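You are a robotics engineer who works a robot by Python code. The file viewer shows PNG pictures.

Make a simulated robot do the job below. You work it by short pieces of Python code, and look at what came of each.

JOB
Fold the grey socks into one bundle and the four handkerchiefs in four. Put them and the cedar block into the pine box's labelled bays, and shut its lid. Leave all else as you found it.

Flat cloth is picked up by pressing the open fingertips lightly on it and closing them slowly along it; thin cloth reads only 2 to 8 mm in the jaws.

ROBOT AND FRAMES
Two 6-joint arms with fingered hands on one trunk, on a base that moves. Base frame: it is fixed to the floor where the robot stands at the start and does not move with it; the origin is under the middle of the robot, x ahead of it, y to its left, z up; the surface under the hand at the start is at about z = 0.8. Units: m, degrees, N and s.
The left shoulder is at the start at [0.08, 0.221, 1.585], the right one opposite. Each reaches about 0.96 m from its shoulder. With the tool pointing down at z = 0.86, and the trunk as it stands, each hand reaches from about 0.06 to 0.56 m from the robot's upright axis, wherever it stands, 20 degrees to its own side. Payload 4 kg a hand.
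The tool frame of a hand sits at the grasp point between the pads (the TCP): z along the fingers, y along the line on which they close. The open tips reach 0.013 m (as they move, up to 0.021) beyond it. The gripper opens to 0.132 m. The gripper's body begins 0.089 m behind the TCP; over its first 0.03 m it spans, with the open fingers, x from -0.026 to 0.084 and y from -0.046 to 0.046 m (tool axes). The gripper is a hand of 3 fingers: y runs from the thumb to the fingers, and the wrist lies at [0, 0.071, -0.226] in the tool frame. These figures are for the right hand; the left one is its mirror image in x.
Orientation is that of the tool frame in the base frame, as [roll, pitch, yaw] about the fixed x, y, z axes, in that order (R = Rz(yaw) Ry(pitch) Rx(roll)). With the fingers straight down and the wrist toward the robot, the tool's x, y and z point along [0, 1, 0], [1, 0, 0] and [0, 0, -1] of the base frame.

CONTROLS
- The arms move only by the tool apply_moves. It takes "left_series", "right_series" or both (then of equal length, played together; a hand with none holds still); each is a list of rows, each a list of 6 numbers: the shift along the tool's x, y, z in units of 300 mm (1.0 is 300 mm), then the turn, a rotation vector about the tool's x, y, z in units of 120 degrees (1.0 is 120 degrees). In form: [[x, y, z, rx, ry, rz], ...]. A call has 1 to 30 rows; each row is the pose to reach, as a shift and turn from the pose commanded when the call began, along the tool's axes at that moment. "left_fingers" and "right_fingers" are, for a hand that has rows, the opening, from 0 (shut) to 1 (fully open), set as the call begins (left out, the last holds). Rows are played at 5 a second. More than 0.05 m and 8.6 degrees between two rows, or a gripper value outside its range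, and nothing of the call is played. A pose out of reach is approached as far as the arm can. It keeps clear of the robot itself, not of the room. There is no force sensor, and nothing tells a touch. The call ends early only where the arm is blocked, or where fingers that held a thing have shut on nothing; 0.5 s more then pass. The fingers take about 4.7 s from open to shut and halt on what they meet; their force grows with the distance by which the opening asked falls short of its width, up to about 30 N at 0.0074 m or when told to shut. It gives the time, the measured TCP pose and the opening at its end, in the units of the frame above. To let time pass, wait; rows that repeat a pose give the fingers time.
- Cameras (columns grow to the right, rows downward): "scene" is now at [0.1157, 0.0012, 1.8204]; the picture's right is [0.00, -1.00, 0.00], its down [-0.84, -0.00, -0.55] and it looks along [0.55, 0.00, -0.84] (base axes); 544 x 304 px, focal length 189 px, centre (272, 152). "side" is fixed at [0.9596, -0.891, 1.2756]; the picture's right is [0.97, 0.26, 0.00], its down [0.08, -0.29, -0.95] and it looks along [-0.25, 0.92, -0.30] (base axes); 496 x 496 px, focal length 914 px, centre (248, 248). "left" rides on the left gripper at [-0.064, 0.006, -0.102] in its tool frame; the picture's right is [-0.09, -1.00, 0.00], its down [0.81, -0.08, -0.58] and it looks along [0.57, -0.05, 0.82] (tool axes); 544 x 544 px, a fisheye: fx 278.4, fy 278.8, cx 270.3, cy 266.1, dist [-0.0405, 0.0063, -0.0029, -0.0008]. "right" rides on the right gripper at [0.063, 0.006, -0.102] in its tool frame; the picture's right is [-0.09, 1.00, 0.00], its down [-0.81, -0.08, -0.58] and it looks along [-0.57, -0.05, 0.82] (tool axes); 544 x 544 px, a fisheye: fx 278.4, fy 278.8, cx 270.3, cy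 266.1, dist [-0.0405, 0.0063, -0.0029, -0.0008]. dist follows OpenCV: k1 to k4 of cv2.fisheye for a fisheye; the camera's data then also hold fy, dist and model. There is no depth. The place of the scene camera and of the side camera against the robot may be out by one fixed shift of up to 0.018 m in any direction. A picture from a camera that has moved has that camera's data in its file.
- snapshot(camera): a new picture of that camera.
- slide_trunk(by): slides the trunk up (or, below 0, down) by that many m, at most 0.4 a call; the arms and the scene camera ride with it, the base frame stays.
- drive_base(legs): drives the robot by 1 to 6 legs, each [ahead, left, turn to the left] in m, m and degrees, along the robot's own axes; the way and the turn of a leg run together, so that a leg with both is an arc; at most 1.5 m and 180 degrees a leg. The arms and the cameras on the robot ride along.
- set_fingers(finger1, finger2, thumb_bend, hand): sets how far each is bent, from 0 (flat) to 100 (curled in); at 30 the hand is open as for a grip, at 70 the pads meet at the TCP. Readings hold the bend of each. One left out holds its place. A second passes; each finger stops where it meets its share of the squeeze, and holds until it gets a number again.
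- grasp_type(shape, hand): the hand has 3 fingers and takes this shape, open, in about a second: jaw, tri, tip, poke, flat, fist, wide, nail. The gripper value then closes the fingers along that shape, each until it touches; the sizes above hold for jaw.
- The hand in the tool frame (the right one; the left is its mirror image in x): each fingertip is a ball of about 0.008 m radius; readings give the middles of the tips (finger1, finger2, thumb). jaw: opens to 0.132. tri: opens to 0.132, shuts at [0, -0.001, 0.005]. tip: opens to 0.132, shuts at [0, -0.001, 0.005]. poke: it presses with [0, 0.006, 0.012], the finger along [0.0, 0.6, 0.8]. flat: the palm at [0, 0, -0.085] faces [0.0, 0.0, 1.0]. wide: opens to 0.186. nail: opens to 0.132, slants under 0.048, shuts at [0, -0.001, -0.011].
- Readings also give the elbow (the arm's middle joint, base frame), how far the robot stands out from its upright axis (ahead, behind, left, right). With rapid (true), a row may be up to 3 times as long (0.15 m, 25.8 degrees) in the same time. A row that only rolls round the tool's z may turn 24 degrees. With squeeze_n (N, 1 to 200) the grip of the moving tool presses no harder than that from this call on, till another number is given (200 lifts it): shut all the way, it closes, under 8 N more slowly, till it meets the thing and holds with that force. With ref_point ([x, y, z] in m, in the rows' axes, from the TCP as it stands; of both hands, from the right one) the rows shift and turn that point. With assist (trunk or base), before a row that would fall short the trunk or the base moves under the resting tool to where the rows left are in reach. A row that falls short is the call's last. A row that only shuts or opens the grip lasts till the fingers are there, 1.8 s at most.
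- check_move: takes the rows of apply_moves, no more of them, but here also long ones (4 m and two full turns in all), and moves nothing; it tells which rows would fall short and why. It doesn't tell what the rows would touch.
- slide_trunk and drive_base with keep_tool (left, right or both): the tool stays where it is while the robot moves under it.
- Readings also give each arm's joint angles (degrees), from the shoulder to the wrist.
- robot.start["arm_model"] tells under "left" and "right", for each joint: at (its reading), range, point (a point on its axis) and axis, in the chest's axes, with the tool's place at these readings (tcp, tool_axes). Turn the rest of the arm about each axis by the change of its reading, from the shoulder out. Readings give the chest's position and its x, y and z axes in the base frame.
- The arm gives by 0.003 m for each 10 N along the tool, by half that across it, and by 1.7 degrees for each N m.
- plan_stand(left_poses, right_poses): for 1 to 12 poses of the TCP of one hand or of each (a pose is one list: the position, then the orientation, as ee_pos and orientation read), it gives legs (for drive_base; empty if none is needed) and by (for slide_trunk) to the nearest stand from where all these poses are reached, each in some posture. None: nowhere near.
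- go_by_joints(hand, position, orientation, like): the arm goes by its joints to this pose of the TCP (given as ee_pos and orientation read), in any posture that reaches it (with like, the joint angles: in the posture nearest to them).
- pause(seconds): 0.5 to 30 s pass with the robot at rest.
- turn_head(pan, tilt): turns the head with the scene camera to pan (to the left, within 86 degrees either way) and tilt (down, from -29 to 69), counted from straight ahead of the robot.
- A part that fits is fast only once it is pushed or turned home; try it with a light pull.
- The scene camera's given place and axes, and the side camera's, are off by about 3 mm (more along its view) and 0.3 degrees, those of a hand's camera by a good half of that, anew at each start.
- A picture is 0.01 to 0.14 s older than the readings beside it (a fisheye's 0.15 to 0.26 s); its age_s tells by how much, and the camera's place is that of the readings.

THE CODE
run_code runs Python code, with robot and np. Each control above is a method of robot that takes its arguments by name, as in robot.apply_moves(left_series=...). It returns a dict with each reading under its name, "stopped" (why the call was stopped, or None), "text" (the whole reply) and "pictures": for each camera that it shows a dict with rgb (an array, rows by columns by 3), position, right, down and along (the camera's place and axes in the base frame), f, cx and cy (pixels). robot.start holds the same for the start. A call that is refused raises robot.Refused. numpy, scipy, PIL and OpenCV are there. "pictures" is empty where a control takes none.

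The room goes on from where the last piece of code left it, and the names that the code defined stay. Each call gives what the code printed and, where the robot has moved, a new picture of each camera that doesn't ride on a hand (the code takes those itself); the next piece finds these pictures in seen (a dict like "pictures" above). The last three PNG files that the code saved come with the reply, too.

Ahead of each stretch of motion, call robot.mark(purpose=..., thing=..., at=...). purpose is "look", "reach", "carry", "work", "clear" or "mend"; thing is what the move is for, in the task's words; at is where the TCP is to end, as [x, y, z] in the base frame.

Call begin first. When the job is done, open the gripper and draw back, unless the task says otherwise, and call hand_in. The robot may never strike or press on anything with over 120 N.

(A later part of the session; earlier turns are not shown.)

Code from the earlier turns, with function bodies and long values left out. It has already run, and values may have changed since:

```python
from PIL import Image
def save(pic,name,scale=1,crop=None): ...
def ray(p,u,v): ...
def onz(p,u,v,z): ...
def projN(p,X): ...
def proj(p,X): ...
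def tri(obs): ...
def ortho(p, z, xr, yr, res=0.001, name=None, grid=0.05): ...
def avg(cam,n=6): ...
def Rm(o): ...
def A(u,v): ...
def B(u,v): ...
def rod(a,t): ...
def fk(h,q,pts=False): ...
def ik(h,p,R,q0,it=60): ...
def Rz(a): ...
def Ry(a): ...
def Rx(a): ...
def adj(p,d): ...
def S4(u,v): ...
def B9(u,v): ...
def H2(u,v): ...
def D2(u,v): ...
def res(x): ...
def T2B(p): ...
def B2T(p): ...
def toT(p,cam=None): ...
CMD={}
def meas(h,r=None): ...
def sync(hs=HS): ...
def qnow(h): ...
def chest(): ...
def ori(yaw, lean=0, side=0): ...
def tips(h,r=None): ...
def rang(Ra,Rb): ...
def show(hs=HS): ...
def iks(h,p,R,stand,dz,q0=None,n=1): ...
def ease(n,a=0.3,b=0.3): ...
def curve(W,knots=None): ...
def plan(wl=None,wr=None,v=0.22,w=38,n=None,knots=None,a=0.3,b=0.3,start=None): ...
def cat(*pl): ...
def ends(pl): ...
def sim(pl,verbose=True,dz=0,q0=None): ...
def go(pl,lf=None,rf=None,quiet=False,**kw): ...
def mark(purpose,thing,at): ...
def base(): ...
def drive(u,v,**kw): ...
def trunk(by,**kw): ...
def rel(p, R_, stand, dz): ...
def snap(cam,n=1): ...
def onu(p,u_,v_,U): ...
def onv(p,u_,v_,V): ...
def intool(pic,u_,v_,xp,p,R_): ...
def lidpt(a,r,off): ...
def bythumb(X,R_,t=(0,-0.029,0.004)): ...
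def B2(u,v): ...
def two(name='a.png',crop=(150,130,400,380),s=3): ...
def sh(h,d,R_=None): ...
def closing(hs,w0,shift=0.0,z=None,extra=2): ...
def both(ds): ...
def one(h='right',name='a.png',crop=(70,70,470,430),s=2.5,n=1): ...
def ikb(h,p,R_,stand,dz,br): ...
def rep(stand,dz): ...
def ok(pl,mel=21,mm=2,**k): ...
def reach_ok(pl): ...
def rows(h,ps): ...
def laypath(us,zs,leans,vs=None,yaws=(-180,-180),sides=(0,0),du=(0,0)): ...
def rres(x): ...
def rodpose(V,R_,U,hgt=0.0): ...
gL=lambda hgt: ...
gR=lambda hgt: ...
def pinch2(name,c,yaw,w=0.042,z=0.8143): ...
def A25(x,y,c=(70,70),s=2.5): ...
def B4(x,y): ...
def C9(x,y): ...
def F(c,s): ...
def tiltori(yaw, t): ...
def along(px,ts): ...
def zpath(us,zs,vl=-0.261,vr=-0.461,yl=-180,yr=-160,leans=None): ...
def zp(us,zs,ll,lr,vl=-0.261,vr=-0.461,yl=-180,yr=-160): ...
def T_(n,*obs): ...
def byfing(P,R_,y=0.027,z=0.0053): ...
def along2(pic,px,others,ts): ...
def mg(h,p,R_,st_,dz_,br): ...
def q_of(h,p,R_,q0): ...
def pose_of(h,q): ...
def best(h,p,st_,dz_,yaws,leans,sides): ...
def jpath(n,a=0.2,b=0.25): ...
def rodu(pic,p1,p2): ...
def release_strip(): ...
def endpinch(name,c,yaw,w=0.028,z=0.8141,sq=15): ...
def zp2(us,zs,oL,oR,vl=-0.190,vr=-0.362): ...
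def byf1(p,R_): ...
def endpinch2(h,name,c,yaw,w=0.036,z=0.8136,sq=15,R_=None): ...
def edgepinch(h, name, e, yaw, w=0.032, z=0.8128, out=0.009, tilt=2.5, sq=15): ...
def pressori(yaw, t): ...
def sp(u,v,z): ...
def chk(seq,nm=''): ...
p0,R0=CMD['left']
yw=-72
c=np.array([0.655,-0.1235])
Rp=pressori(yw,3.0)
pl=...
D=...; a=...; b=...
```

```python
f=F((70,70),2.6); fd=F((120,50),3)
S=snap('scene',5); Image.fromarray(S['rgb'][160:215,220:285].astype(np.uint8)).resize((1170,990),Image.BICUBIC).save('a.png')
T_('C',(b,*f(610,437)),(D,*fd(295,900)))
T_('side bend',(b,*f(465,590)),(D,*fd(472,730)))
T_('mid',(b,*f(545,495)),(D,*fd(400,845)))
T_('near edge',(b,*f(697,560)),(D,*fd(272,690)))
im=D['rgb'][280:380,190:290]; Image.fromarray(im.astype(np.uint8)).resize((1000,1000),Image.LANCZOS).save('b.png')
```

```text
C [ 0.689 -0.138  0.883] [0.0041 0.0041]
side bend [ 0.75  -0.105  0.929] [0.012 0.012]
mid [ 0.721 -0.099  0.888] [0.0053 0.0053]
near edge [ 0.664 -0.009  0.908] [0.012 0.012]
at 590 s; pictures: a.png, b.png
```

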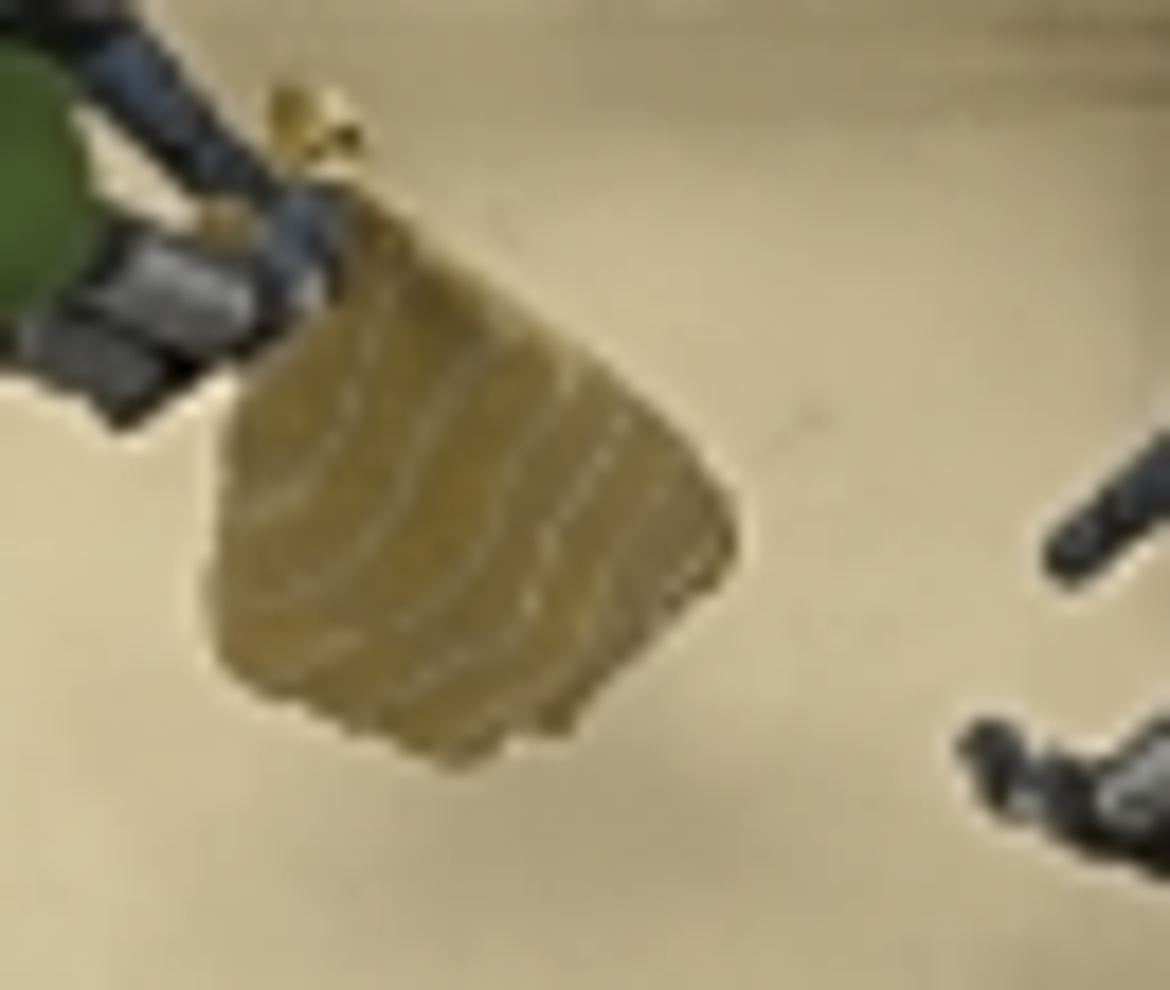

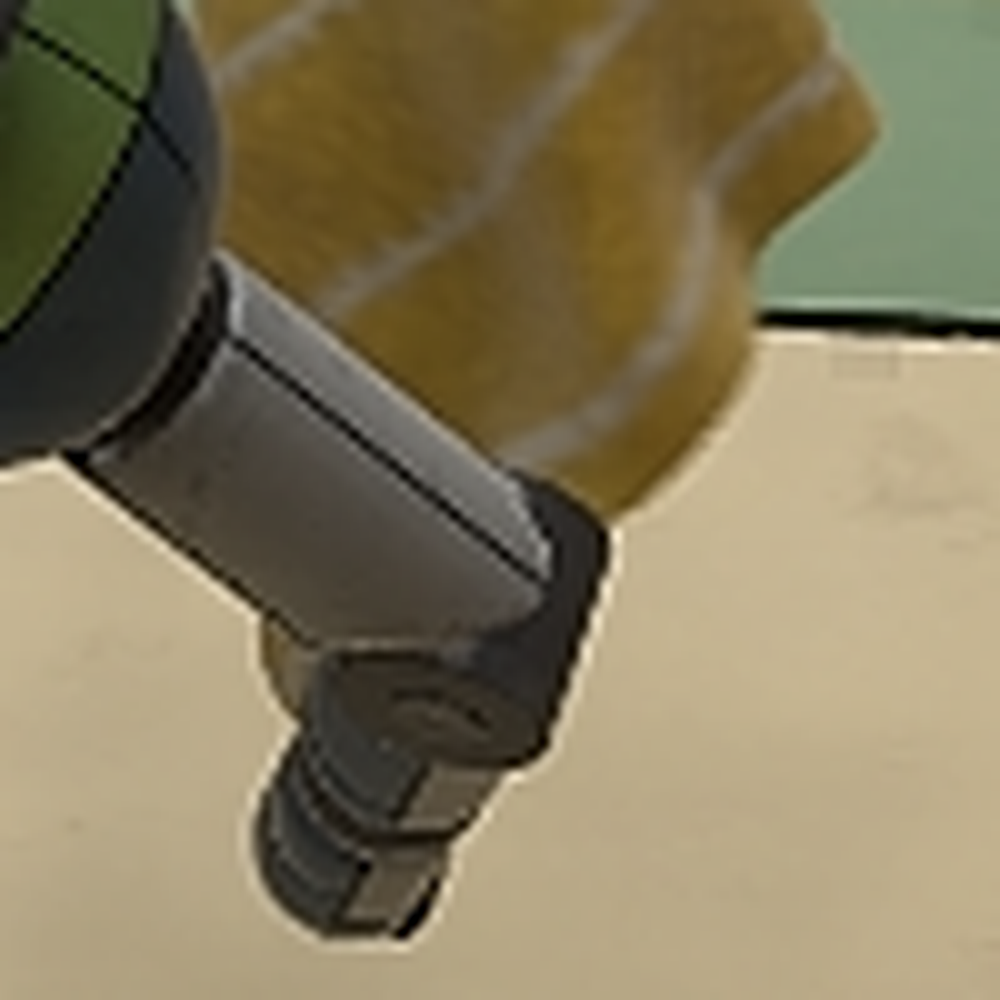

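```python
fs=F((220,160),18)
for xy in ((560,735),(460,768),(600,690)):
    X,e=tri([(b,*f(610,437)),(S,*fs(*xy))]); print('C',xy,X.round(3),np.round(e,4),'side px',((np.array(proj(D,X))-[190,280])*10).round())
for xy2 in ((545,495),(465,590),(640,465),(697,560)):
  for xy in ((715,595),(738,530),(620,670),(505,742),(460,768)):
    X,e=tri([(b,*f(*xy2)),(S,*fs(*xy))]); 
    if max(e)<0.004: print(xy2,xy,X.round(3),np.round(e,4),'side px',((np.array(proj(D,X))-[190,280])*10).round())
```

```text
C (560, 735) [ 0.691 -0.109  0.866] [0.0033 0.0033] side px [349. 773.]
C (460, 768) [ 0.69  -0.08   0.853] [0.0078 0.0078] side px [389. 773.]
C (600, 690) [ 0.695 -0.12   0.872] [0.0027 0.0027] side px [369. 763.]
(545, 495) (715, 595) [ 0.712 -0.151  0.9  ] [0.0022 0.0022] side px [481. 647.]
(640, 465) (505, 742) [ 0.684 -0.095  0.874] [0.0015 0.0015] side px [307. 646.]
(697, 560) (505, 742) [ 0.668 -0.1    0.916] [0.0003 0.0003] side px [148. 303.]
(697, 560) (460, 768) [ 0.666 -0.088  0.912] [0.0028 0.0028] side px [146. 291.]
at 590 s; pictures: none, as the robot has not moved
```

```python
Rc=ori(180,14,36)
pl=plan(wl=[(np.array([0.71,-0.075,1.15]),ori(-180,18,-16))],wr=[(np.array([0.69,-0.175,0.882]),Rc)],v=0.09,w=20)
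if ok(pl) and reach_ok(pl):
    mark('reach','yellow handkerchief',pl['right'][-1][0]); go(pl,rf=0.05)
    b=one('right','c.png',(70,70,470,470),2.6,n=3)
    S=snap('scene',5); Image.fromarray(S['rgb'][160:215,220:285].astype(np.uint8)).resize((1170,990),Image.BICUBIC).save('a.png')
    D=snap('side',3); Image.fromarray(D['rgb'][250:420,160:330].astype(np.uint8)).resize((1020,1020),Image.LANCZOS).save('b.png')
```

```text
sim left n 8 margin 6 (0, array([  -9.,  -16.,  141.,   -6.,  -75., -141.])) max joint step 3 err 0.0001 end [ -11.  -18.  140.   -1.  -63. -160.]
sim right n 8 margin 19 (0, array([ -12.,  -19.,  101.,   19.,  -30., -153.])) max joint step 10 err 0.0000 end [ -30.  -16.   89.  -27.  -13. -109.]
t 592.0 stopped None base [ 0.2698 -0.1976] 0.18 chest z 1.5507
left p [ 0.7089 -0.0752  1.1506] err mm [-1.1 -0.2  0.6] deg 0.50 w 0.0 bend [72.0, 71.0, 70.0] q [ -11.9  -18.6  141.3   -2.3  -63.1 -159.5]
   tips [[0.7066, -0.0651, 1.1419], [0.7065, -0.0886, 1.1471], [0.7189, -0.0757, 1.1501]] tool [[-0.0121, 0.0039, 0.0047], [0.012, 0.0044, 0.0059], [0.0003, -0.0093, 0.0037]]
right p [ 0.69   -0.1736  0.8835] err mm [0.  1.4 1.5] deg 0.23 w 0.0494 bend [55.0, 55.0, 55.0] q [ -30.3  -16.    89.6  -27.6  -13.5 -107.6]
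   tips [[0.6593, -0.1758, 0.8666], [0.66, -0.1564, 0.8799], [0.7239, -0.1762, 0.8869]] tool [[0.0118, 0.0328, 0.0044], [-0.0117, 0.0323, 0.0053], [0.0001, -0.0339, 0.0041]]
at 593 s; pictures: scene, side, c.png, a.png, b.png
```

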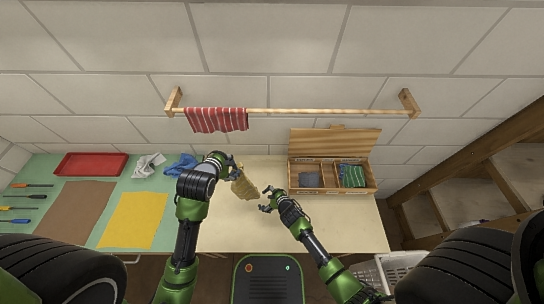

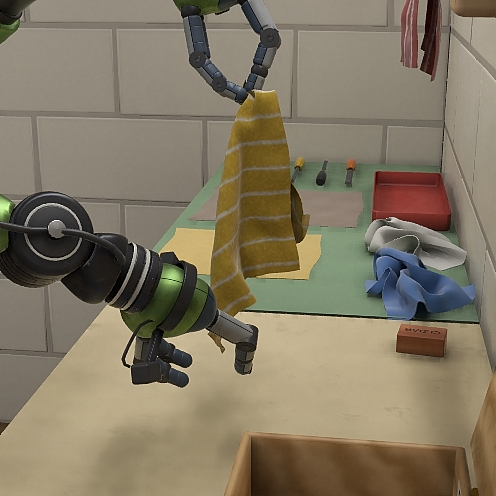

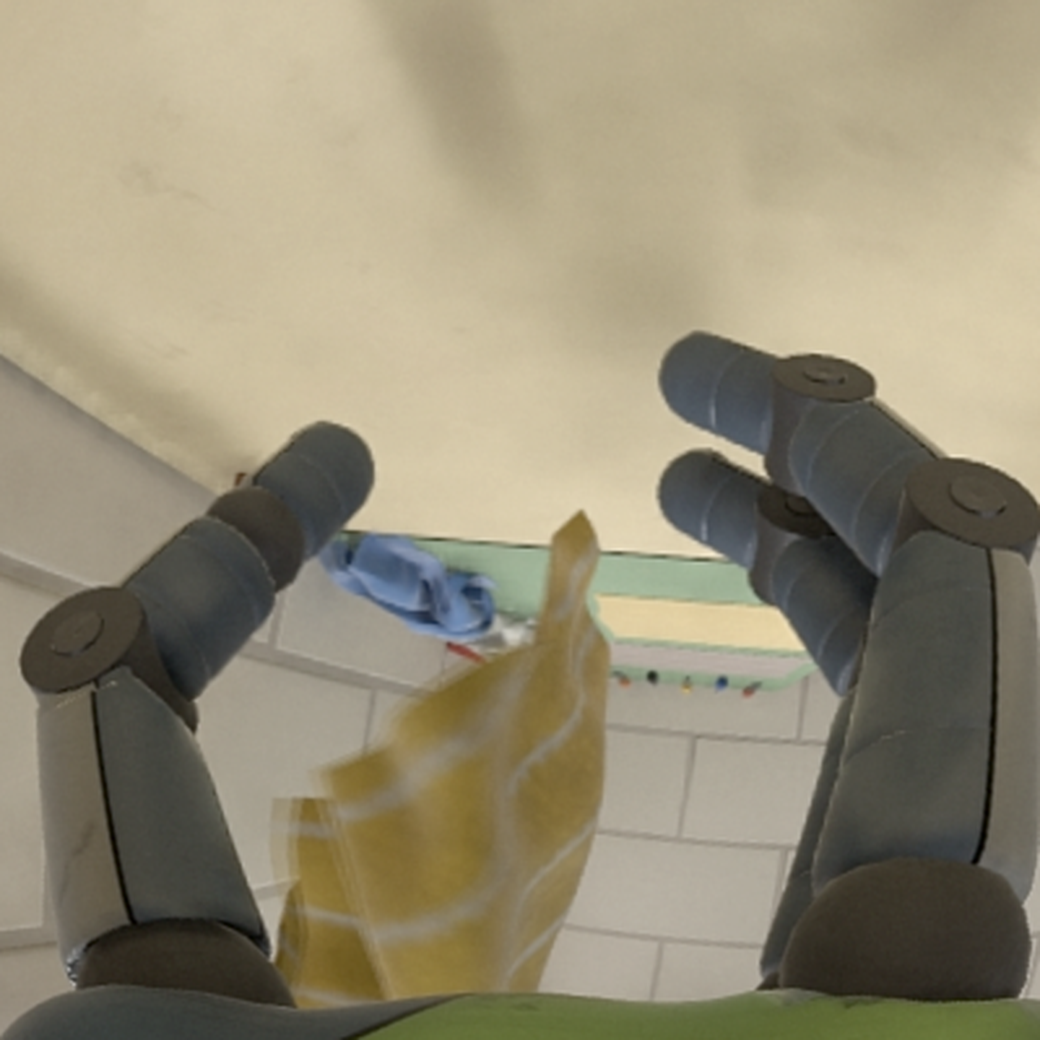

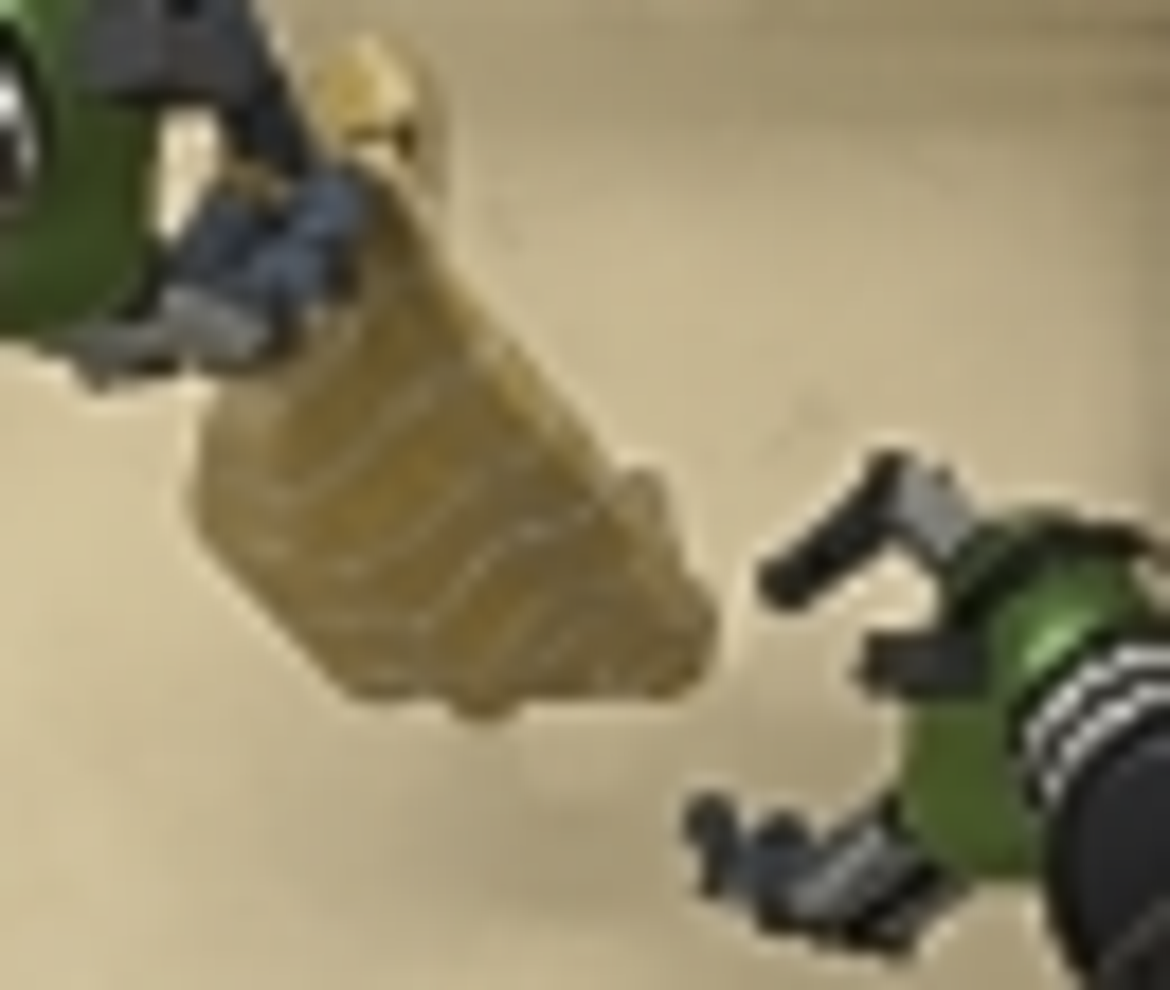

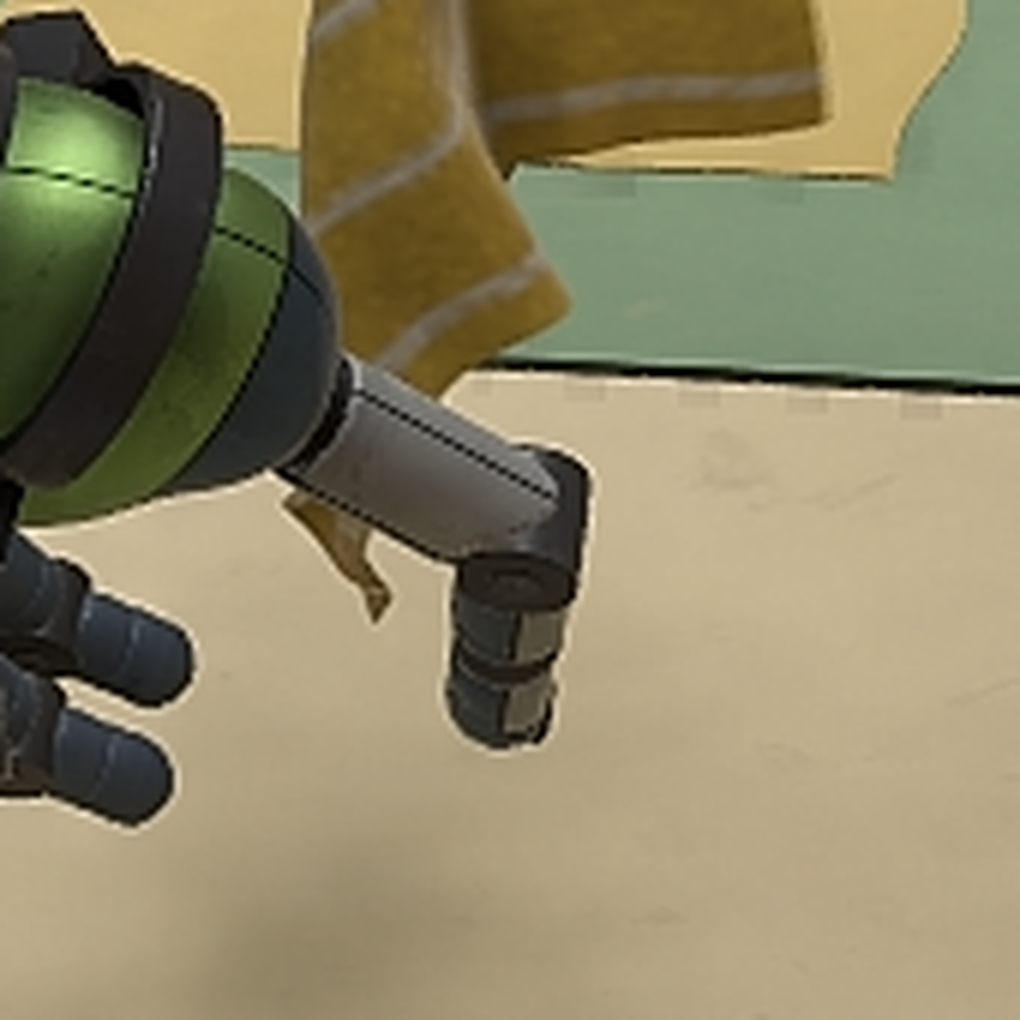

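```python
b=one('right','c.png',(170,170,400,400),4,n=3); D=snap('side',3); S=snap('scene',4)
Image.fromarray(D['rgb'][300:380,190:270].astype(np.uint8)).resize((960,960),Image.LANCZOS).save('b.png')
Image.fromarray(S['rgb'][160:215,220:285].astype(np.uint8)).resize((1170,990),Image.BICUBIC).save('a.png')
```

```text
at 594 s; pictures: c.png, b.png, a.png
```

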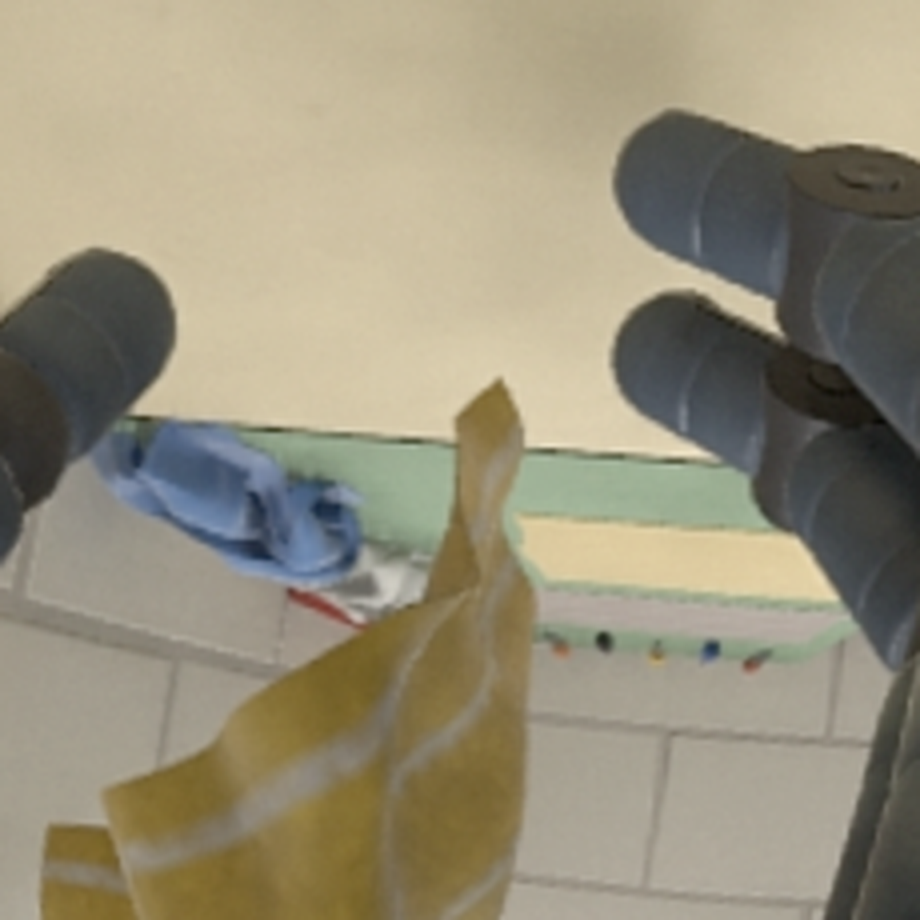

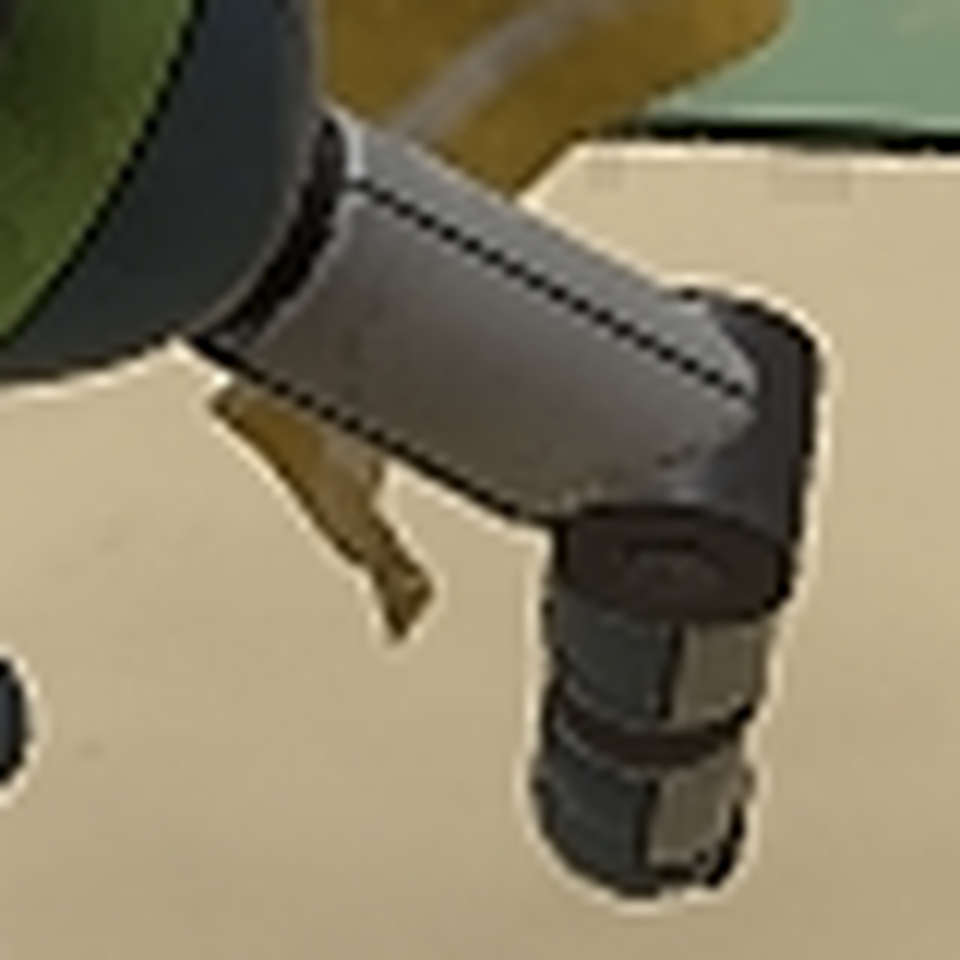

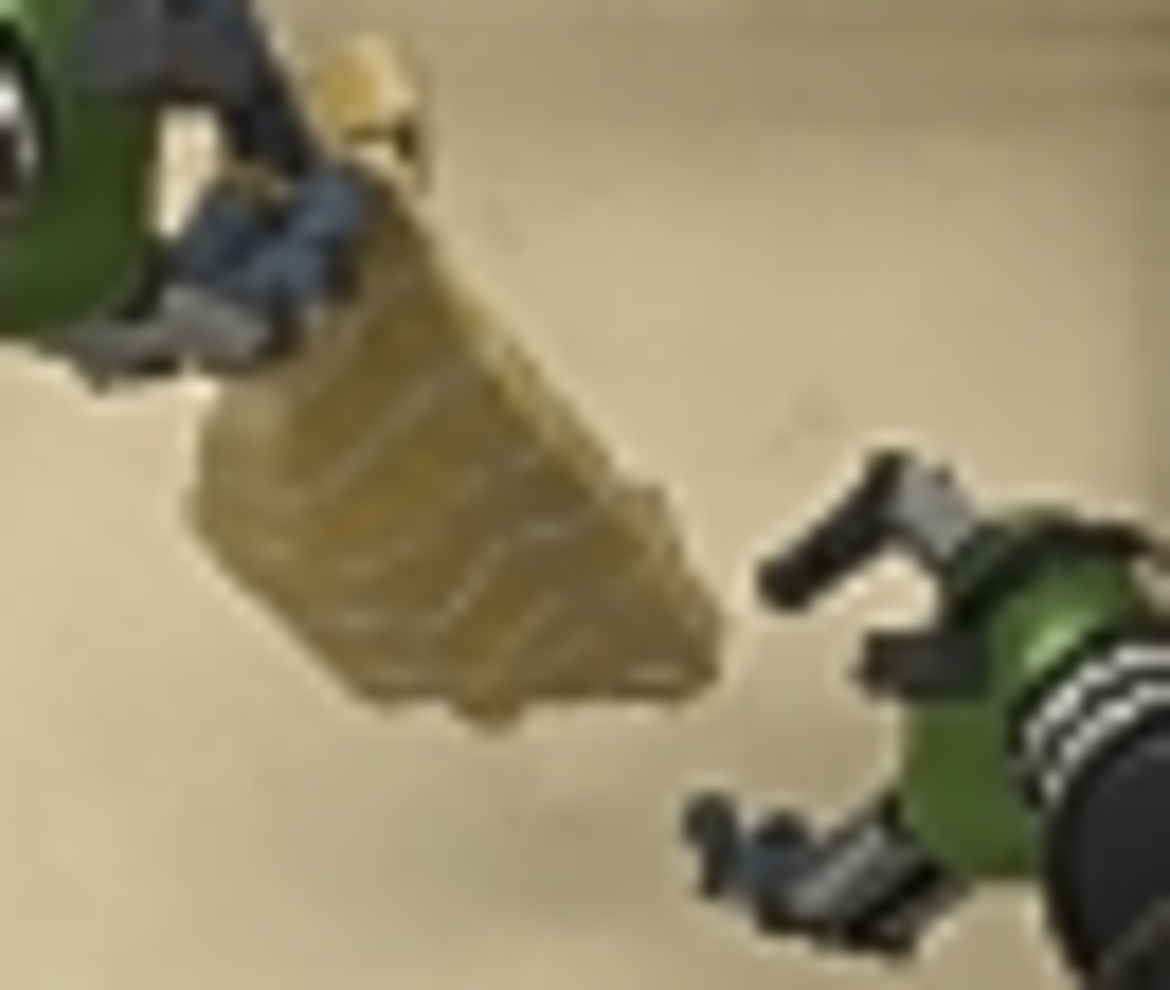

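```python
fr=F((170,170),4); fd=F((190,300),12); fs=F((220,160),18)
T_('tip R/D',(b,*fr(500,378)),(D,*fd(398,640)))
for xy in ((495,725),(560,700),(620,700)): T_('tip %s'%(xy,),(b,*fr(500,378)),(D,*fd(398,640)),(S,*fs(*xy)))
X,_=tri([(b,*fr(500,378)),(D,*fd(398,640))]); print(((np.array(proj(S,X))-[220,160])*18).round())
T_('left bend',(b,*fr(530,590)),(D,*fd(212,405)))
# check of the cameras on the thumb tip
t=tips('right')[2]; print('thumb in scene',((np.array(proj(S,t))-[220,160])*18).round(),'side',((np.array(proj(D,t))-[190,300])*12).round())
```

```text
tip R/D [ 0.689 -0.111  0.87 ] [0.002 0.002]
tip (495, 725) [ 0.69  -0.092  0.863] [0.0037 0.0044 0.0018]
tip (560, 700) [ 0.691 -0.109  0.87 ] [0.0028 0.003  0.0041]
tip (620, 700) [ 0.691 -0.125  0.876] [0.0044 0.0024 0.003 ]
[559. 714.]
left bend [ 0.678 -0.139  0.906] [0.0002 0.0002]
thumb in scene [801. 572.] side [672. 813.]
at 594 s; pictures: none, as the robot has not moved
```

```python
tp=np.array([0.6865,-0.096,0.8805]); tgt=tp-Rc[:,2]*0.0045
pl=plan(wr=[(tgt,Rc)],v=0.08)
if ok(pl) and reach_ok(pl):
    mark('reach','yellow handkerchief',tgt); go(pl)
    b=one('right','c.png',(150,150,400,400),4,n=3); S=snap('scene',4)
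    Image.fromarray(S['rgb'][160:215,220:285].astype(np.uint8)).resize((1170,990),Image.BICUBIC).save('a.png')
```

```text
sim right n 7 margin 51 (0, array([ -31.,  -15.,   89.,  -30.,  -14., -105.])) max joint step 7 err 0.0001 end [-43. -10.  84. -52. -23. -79.]
t 596.0 stopped None base [ 0.2698 -0.1976] 0.18 chest z 1.5507
right p [ 0.6853 -0.0972  0.8854] err mm [-0.1  1.4  1.4] deg 0.22 w 0.0494 bend [55.0, 55.0, 55.0] q [-43.8 -10.   84.8 -52.1 -23.1 -78.1]
   tips [[0.6546, -0.0995, 0.8685], [0.6553, -0.0801, 0.8818], [0.7192, -0.0998, 0.8888]] tool [[0.0118, 0.0328, 0.0044], [-0.0117, 0.0323, 0.0053], [0.0001, -0.0339, 0.0041]]
at 597 s; pictures: scene, side, c.png, a.png
```

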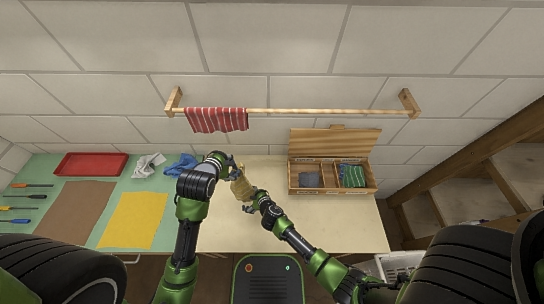

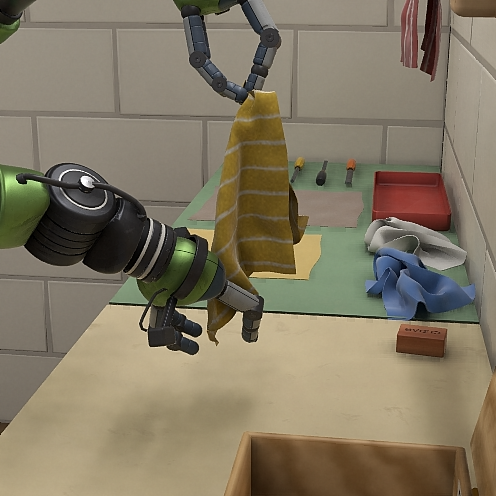

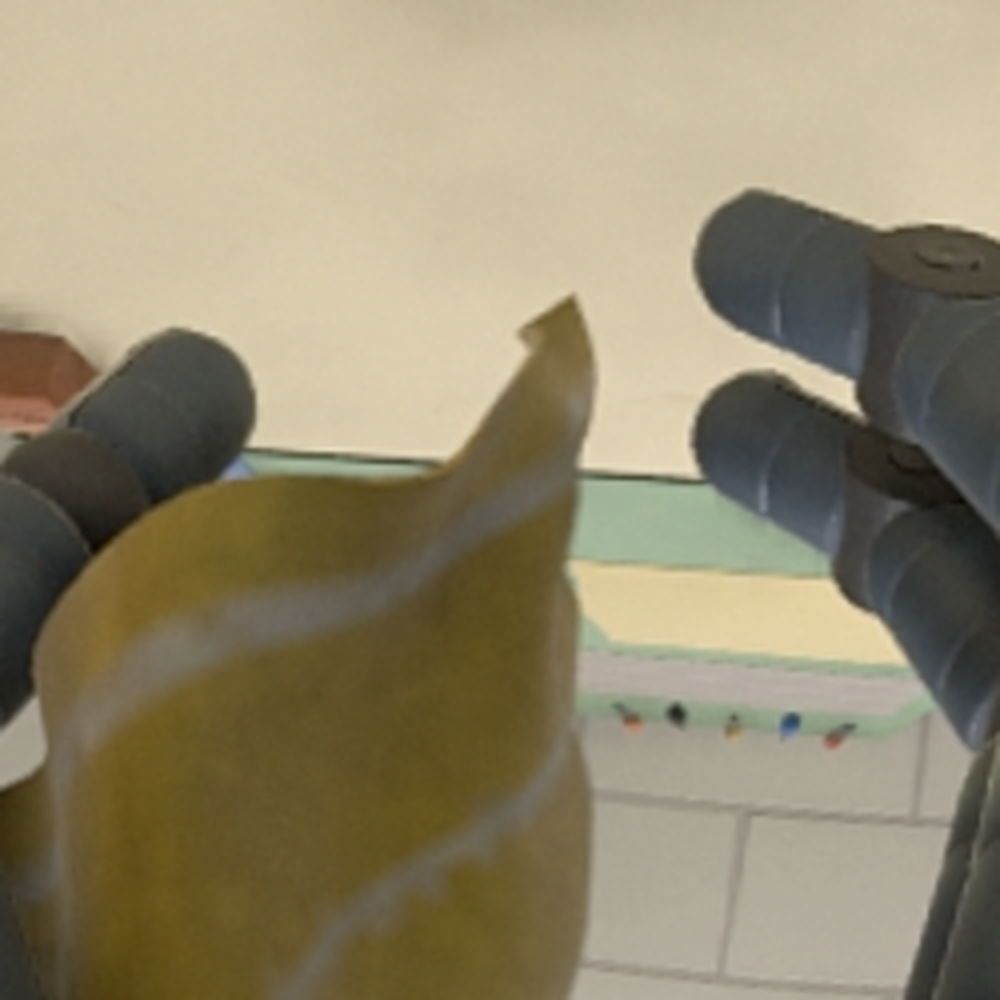

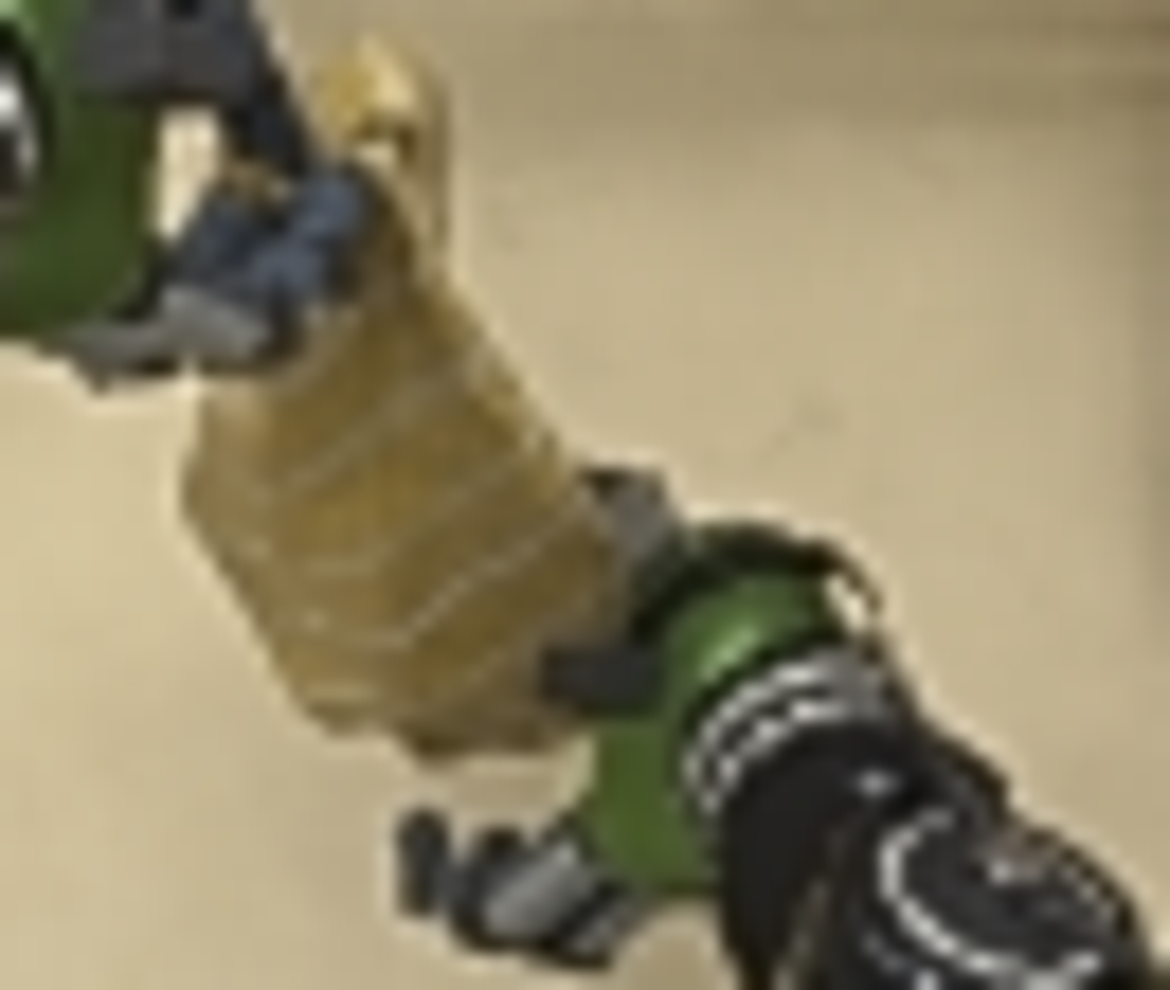

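```python
from PIL import Image
p=one('right','a.png',crop=(70,70,470,470),s=2.2)
s=snap('side'); Image.fromarray(s['rgb']).resize((992,992),Image.LANCZOS).save('b.png')
s2=snap('scene'); Image.fromarray(s2['rgb']).resize((1360,760),Image.LANCZOS).save('c.png')
print(tips('right'))
```

```text
[[ 0.65459625 -0.09952602  0.86853913]
 [ 0.65527442 -0.08011794  0.88181227]
 [ 0.719214   -0.09976664  0.8887964 ]]
at 597 s; pictures: a.png, b.png, c.png
```

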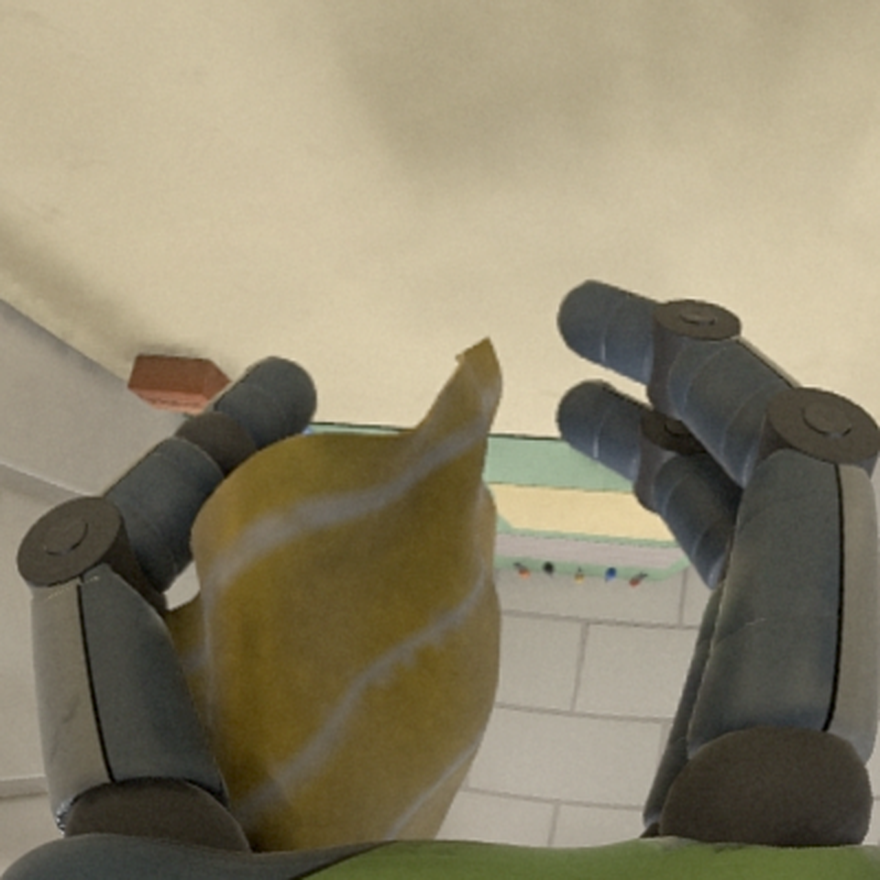

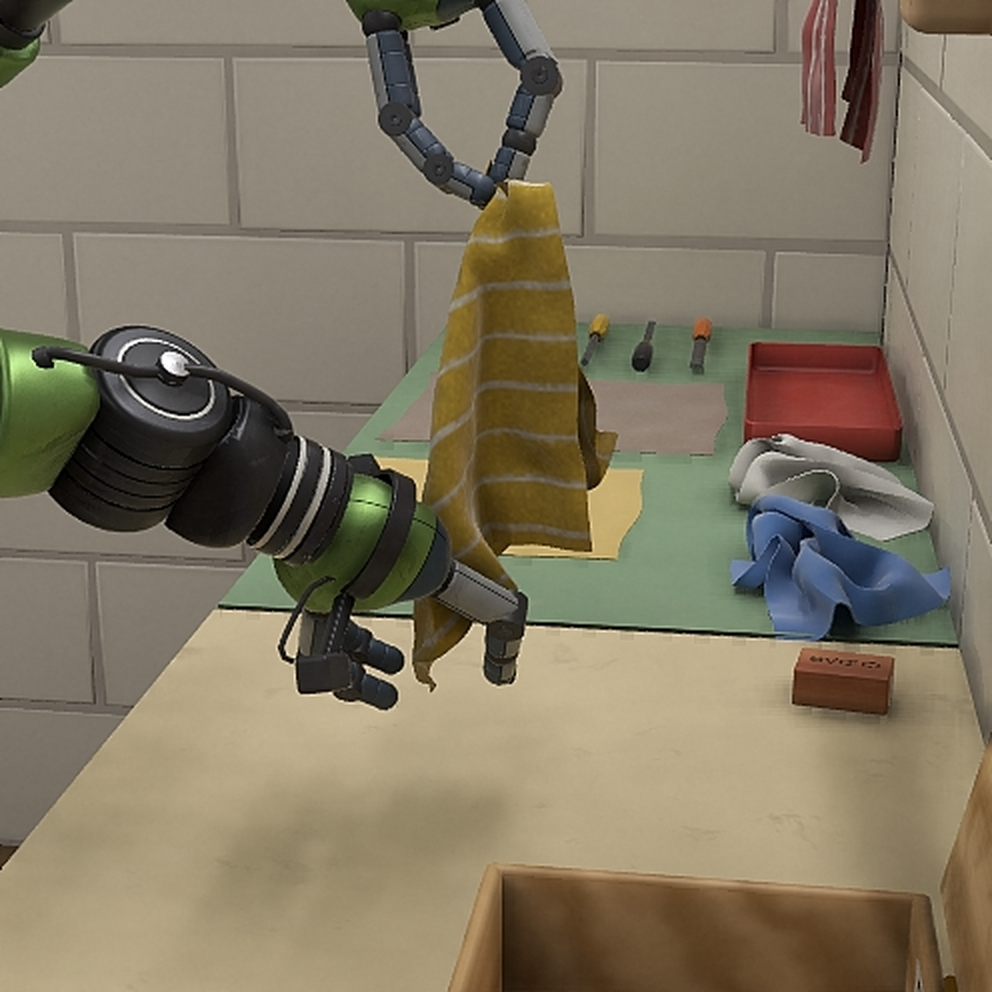

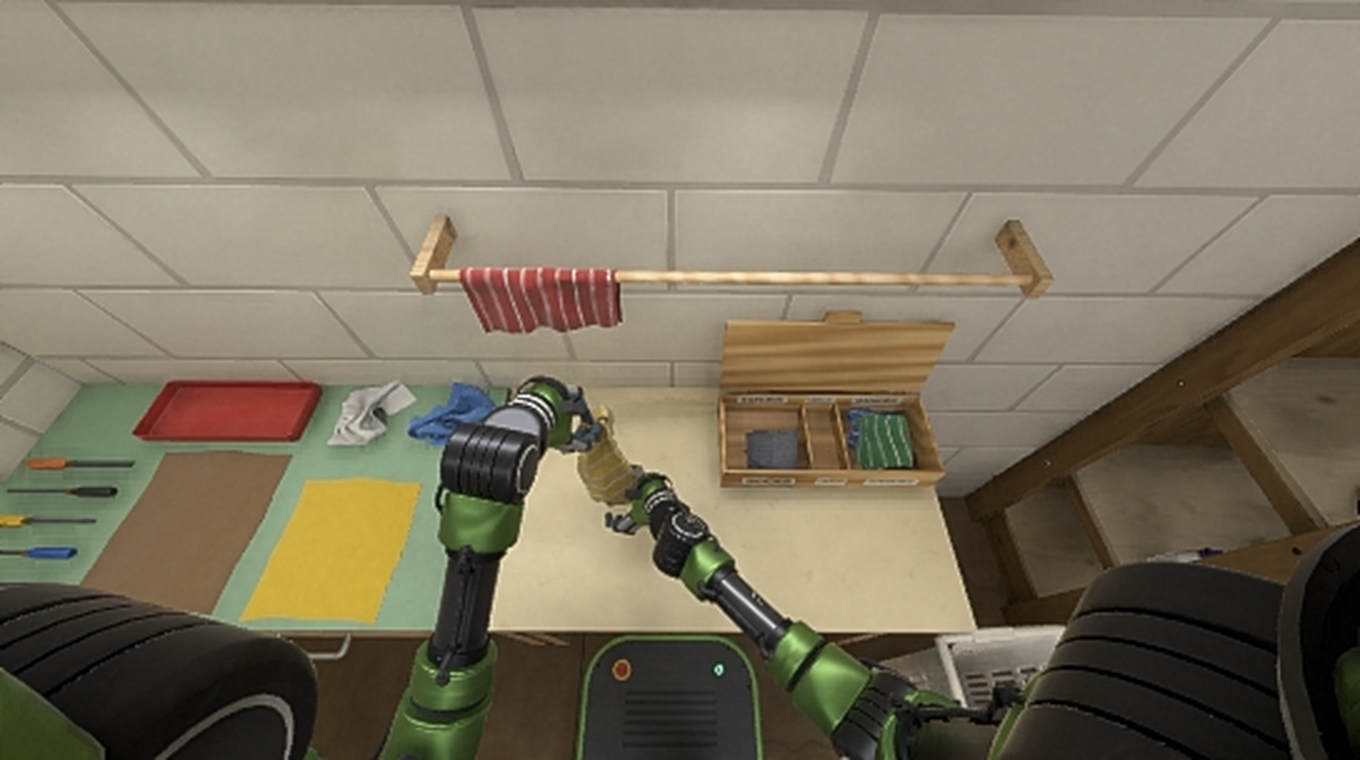

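```python
Image.fromarray(s['rgb'][280:380,150:280]).resize((1040,800),Image.LANCZOS).save('b.png')
```

```text
at 597 s; pictures: b.png
```

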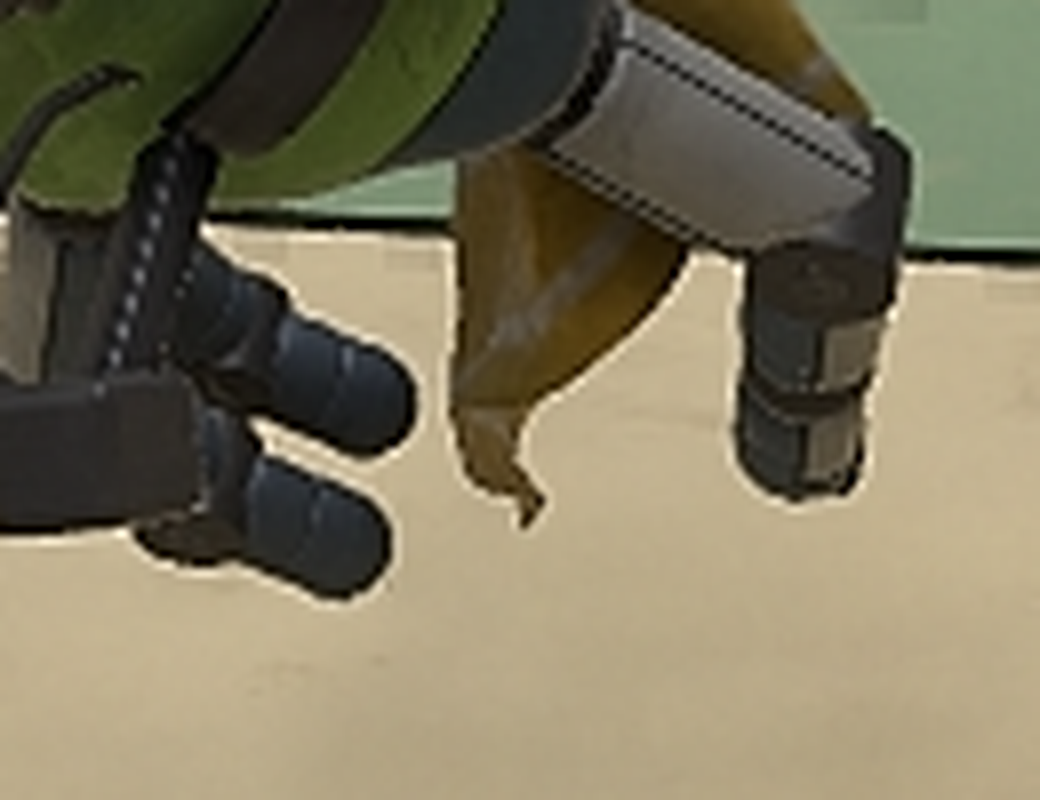

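```python
f=F((70,70),2.2); g=F((150,280),8)
pR_,RR_=CMD['right']
for nm,a,b in (('tip',f(489,340),g(528,525)),('neck',f(462,410),g(488,425)),('stripe9',f(470,440),g(470,385))):
    X,e=tri([(p,*a),(s,*b)]); print(nm,X.round(4),np.round(e,4),'tool',(RR_.T@(X-pR_)).round(4))
for nm,a,b in (('f1',f(592,315),g(340,545)),('f2',f(588,412),g(365,400)),('th',f(277,395),g(800,445))):
    X,e=tri([(p,*a),(s,*b)]); print(nm,X.round(4),np.round(e,4),'tool',(RR_.T@(X-pR_)).round(4))
print(RR_.round(3))
```

```text
tip [ 0.6782 -0.0958  0.8729] [0.0009 0.0009] tool [0.0043 0.0095 0.0085]
neck [ 0.677  -0.1153  0.8955] [0.001 0.001] tool [ 0.0068  0.0035 -0.0206]
stripe9 [ 0.6748 -0.1153  0.9008] [0.0013 0.0013] tool [ 0.0037  0.0046 -0.0252]
f1 [ 0.6573 -0.1206  0.8798] [0.0007 0.0007] tool [ 0.0203  0.025  -0.0161]
f2 [ 0.6568 -0.097   0.8891] [0.0023 0.0023] tool [-0.0042  0.027  -0.01  ]
th [ 0.7173 -0.1055  0.8909] [0.0009 0.0009] tool [ 0.0016 -0.0332 -0.0016]
[[ 0.    -0.97   0.242]
 [-0.809  0.142  0.57 ]
 [-0.588 -0.196 -0.785]]
at 597 s; pictures: none, as the robot has not moved
```

```python
s2=snap('scene',8)
Image.fromarray(s2['rgb'][170:230,220:290]).resize((980,840),Image.LANCZOS).save('c.png')
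pl_=one('left','a.png',crop=(70,70,470,470),s=2.2,n=3)
for t in tips('right'): print((np.array(proj(s2,t))-[220,170])*14, (np.array(proj(pl_,t))-70)*2.2)
for v in (-0.11,-0.095,-0.08,-0.065):
    X=onv(s,*g(528,525),v); print(X.round(3),(np.array(proj(s2,X))-[220,170])*14,(np.array(proj(pl_,X))-70)*2.2,(np.array(proj(p,X))-70)*2.2)
```

```text
[395.59525873 515.88591558] [208.81122833  77.47357098]
[334.70164267 501.58568763] [209.47664901  52.91989337]
[404.24467198 314.34056998] [322.25600393  83.43668858]
[ 0.681 -0.11   0.88 ] [428.40836728 429.31149632] [253.36933419  96.68343304] [455.90171138 343.57137935]
[ 0.678 -0.095  0.874] [386.12779424 443.28532084] [249.42729272  70.24500782] [487.75791637 347.91917041]
[ 0.675 -0.08   0.867] [344.20713912 457.14019167] [245.75345856  44.212408  ] [512.53471485 351.42863265]
[ 0.673 -0.065  0.86 ] [302.64182564 470.8776213 ] [242.35931873  18.69209759] [532.28770687 354.30708137]
at 597 s; pictures: c.png, a.png
```

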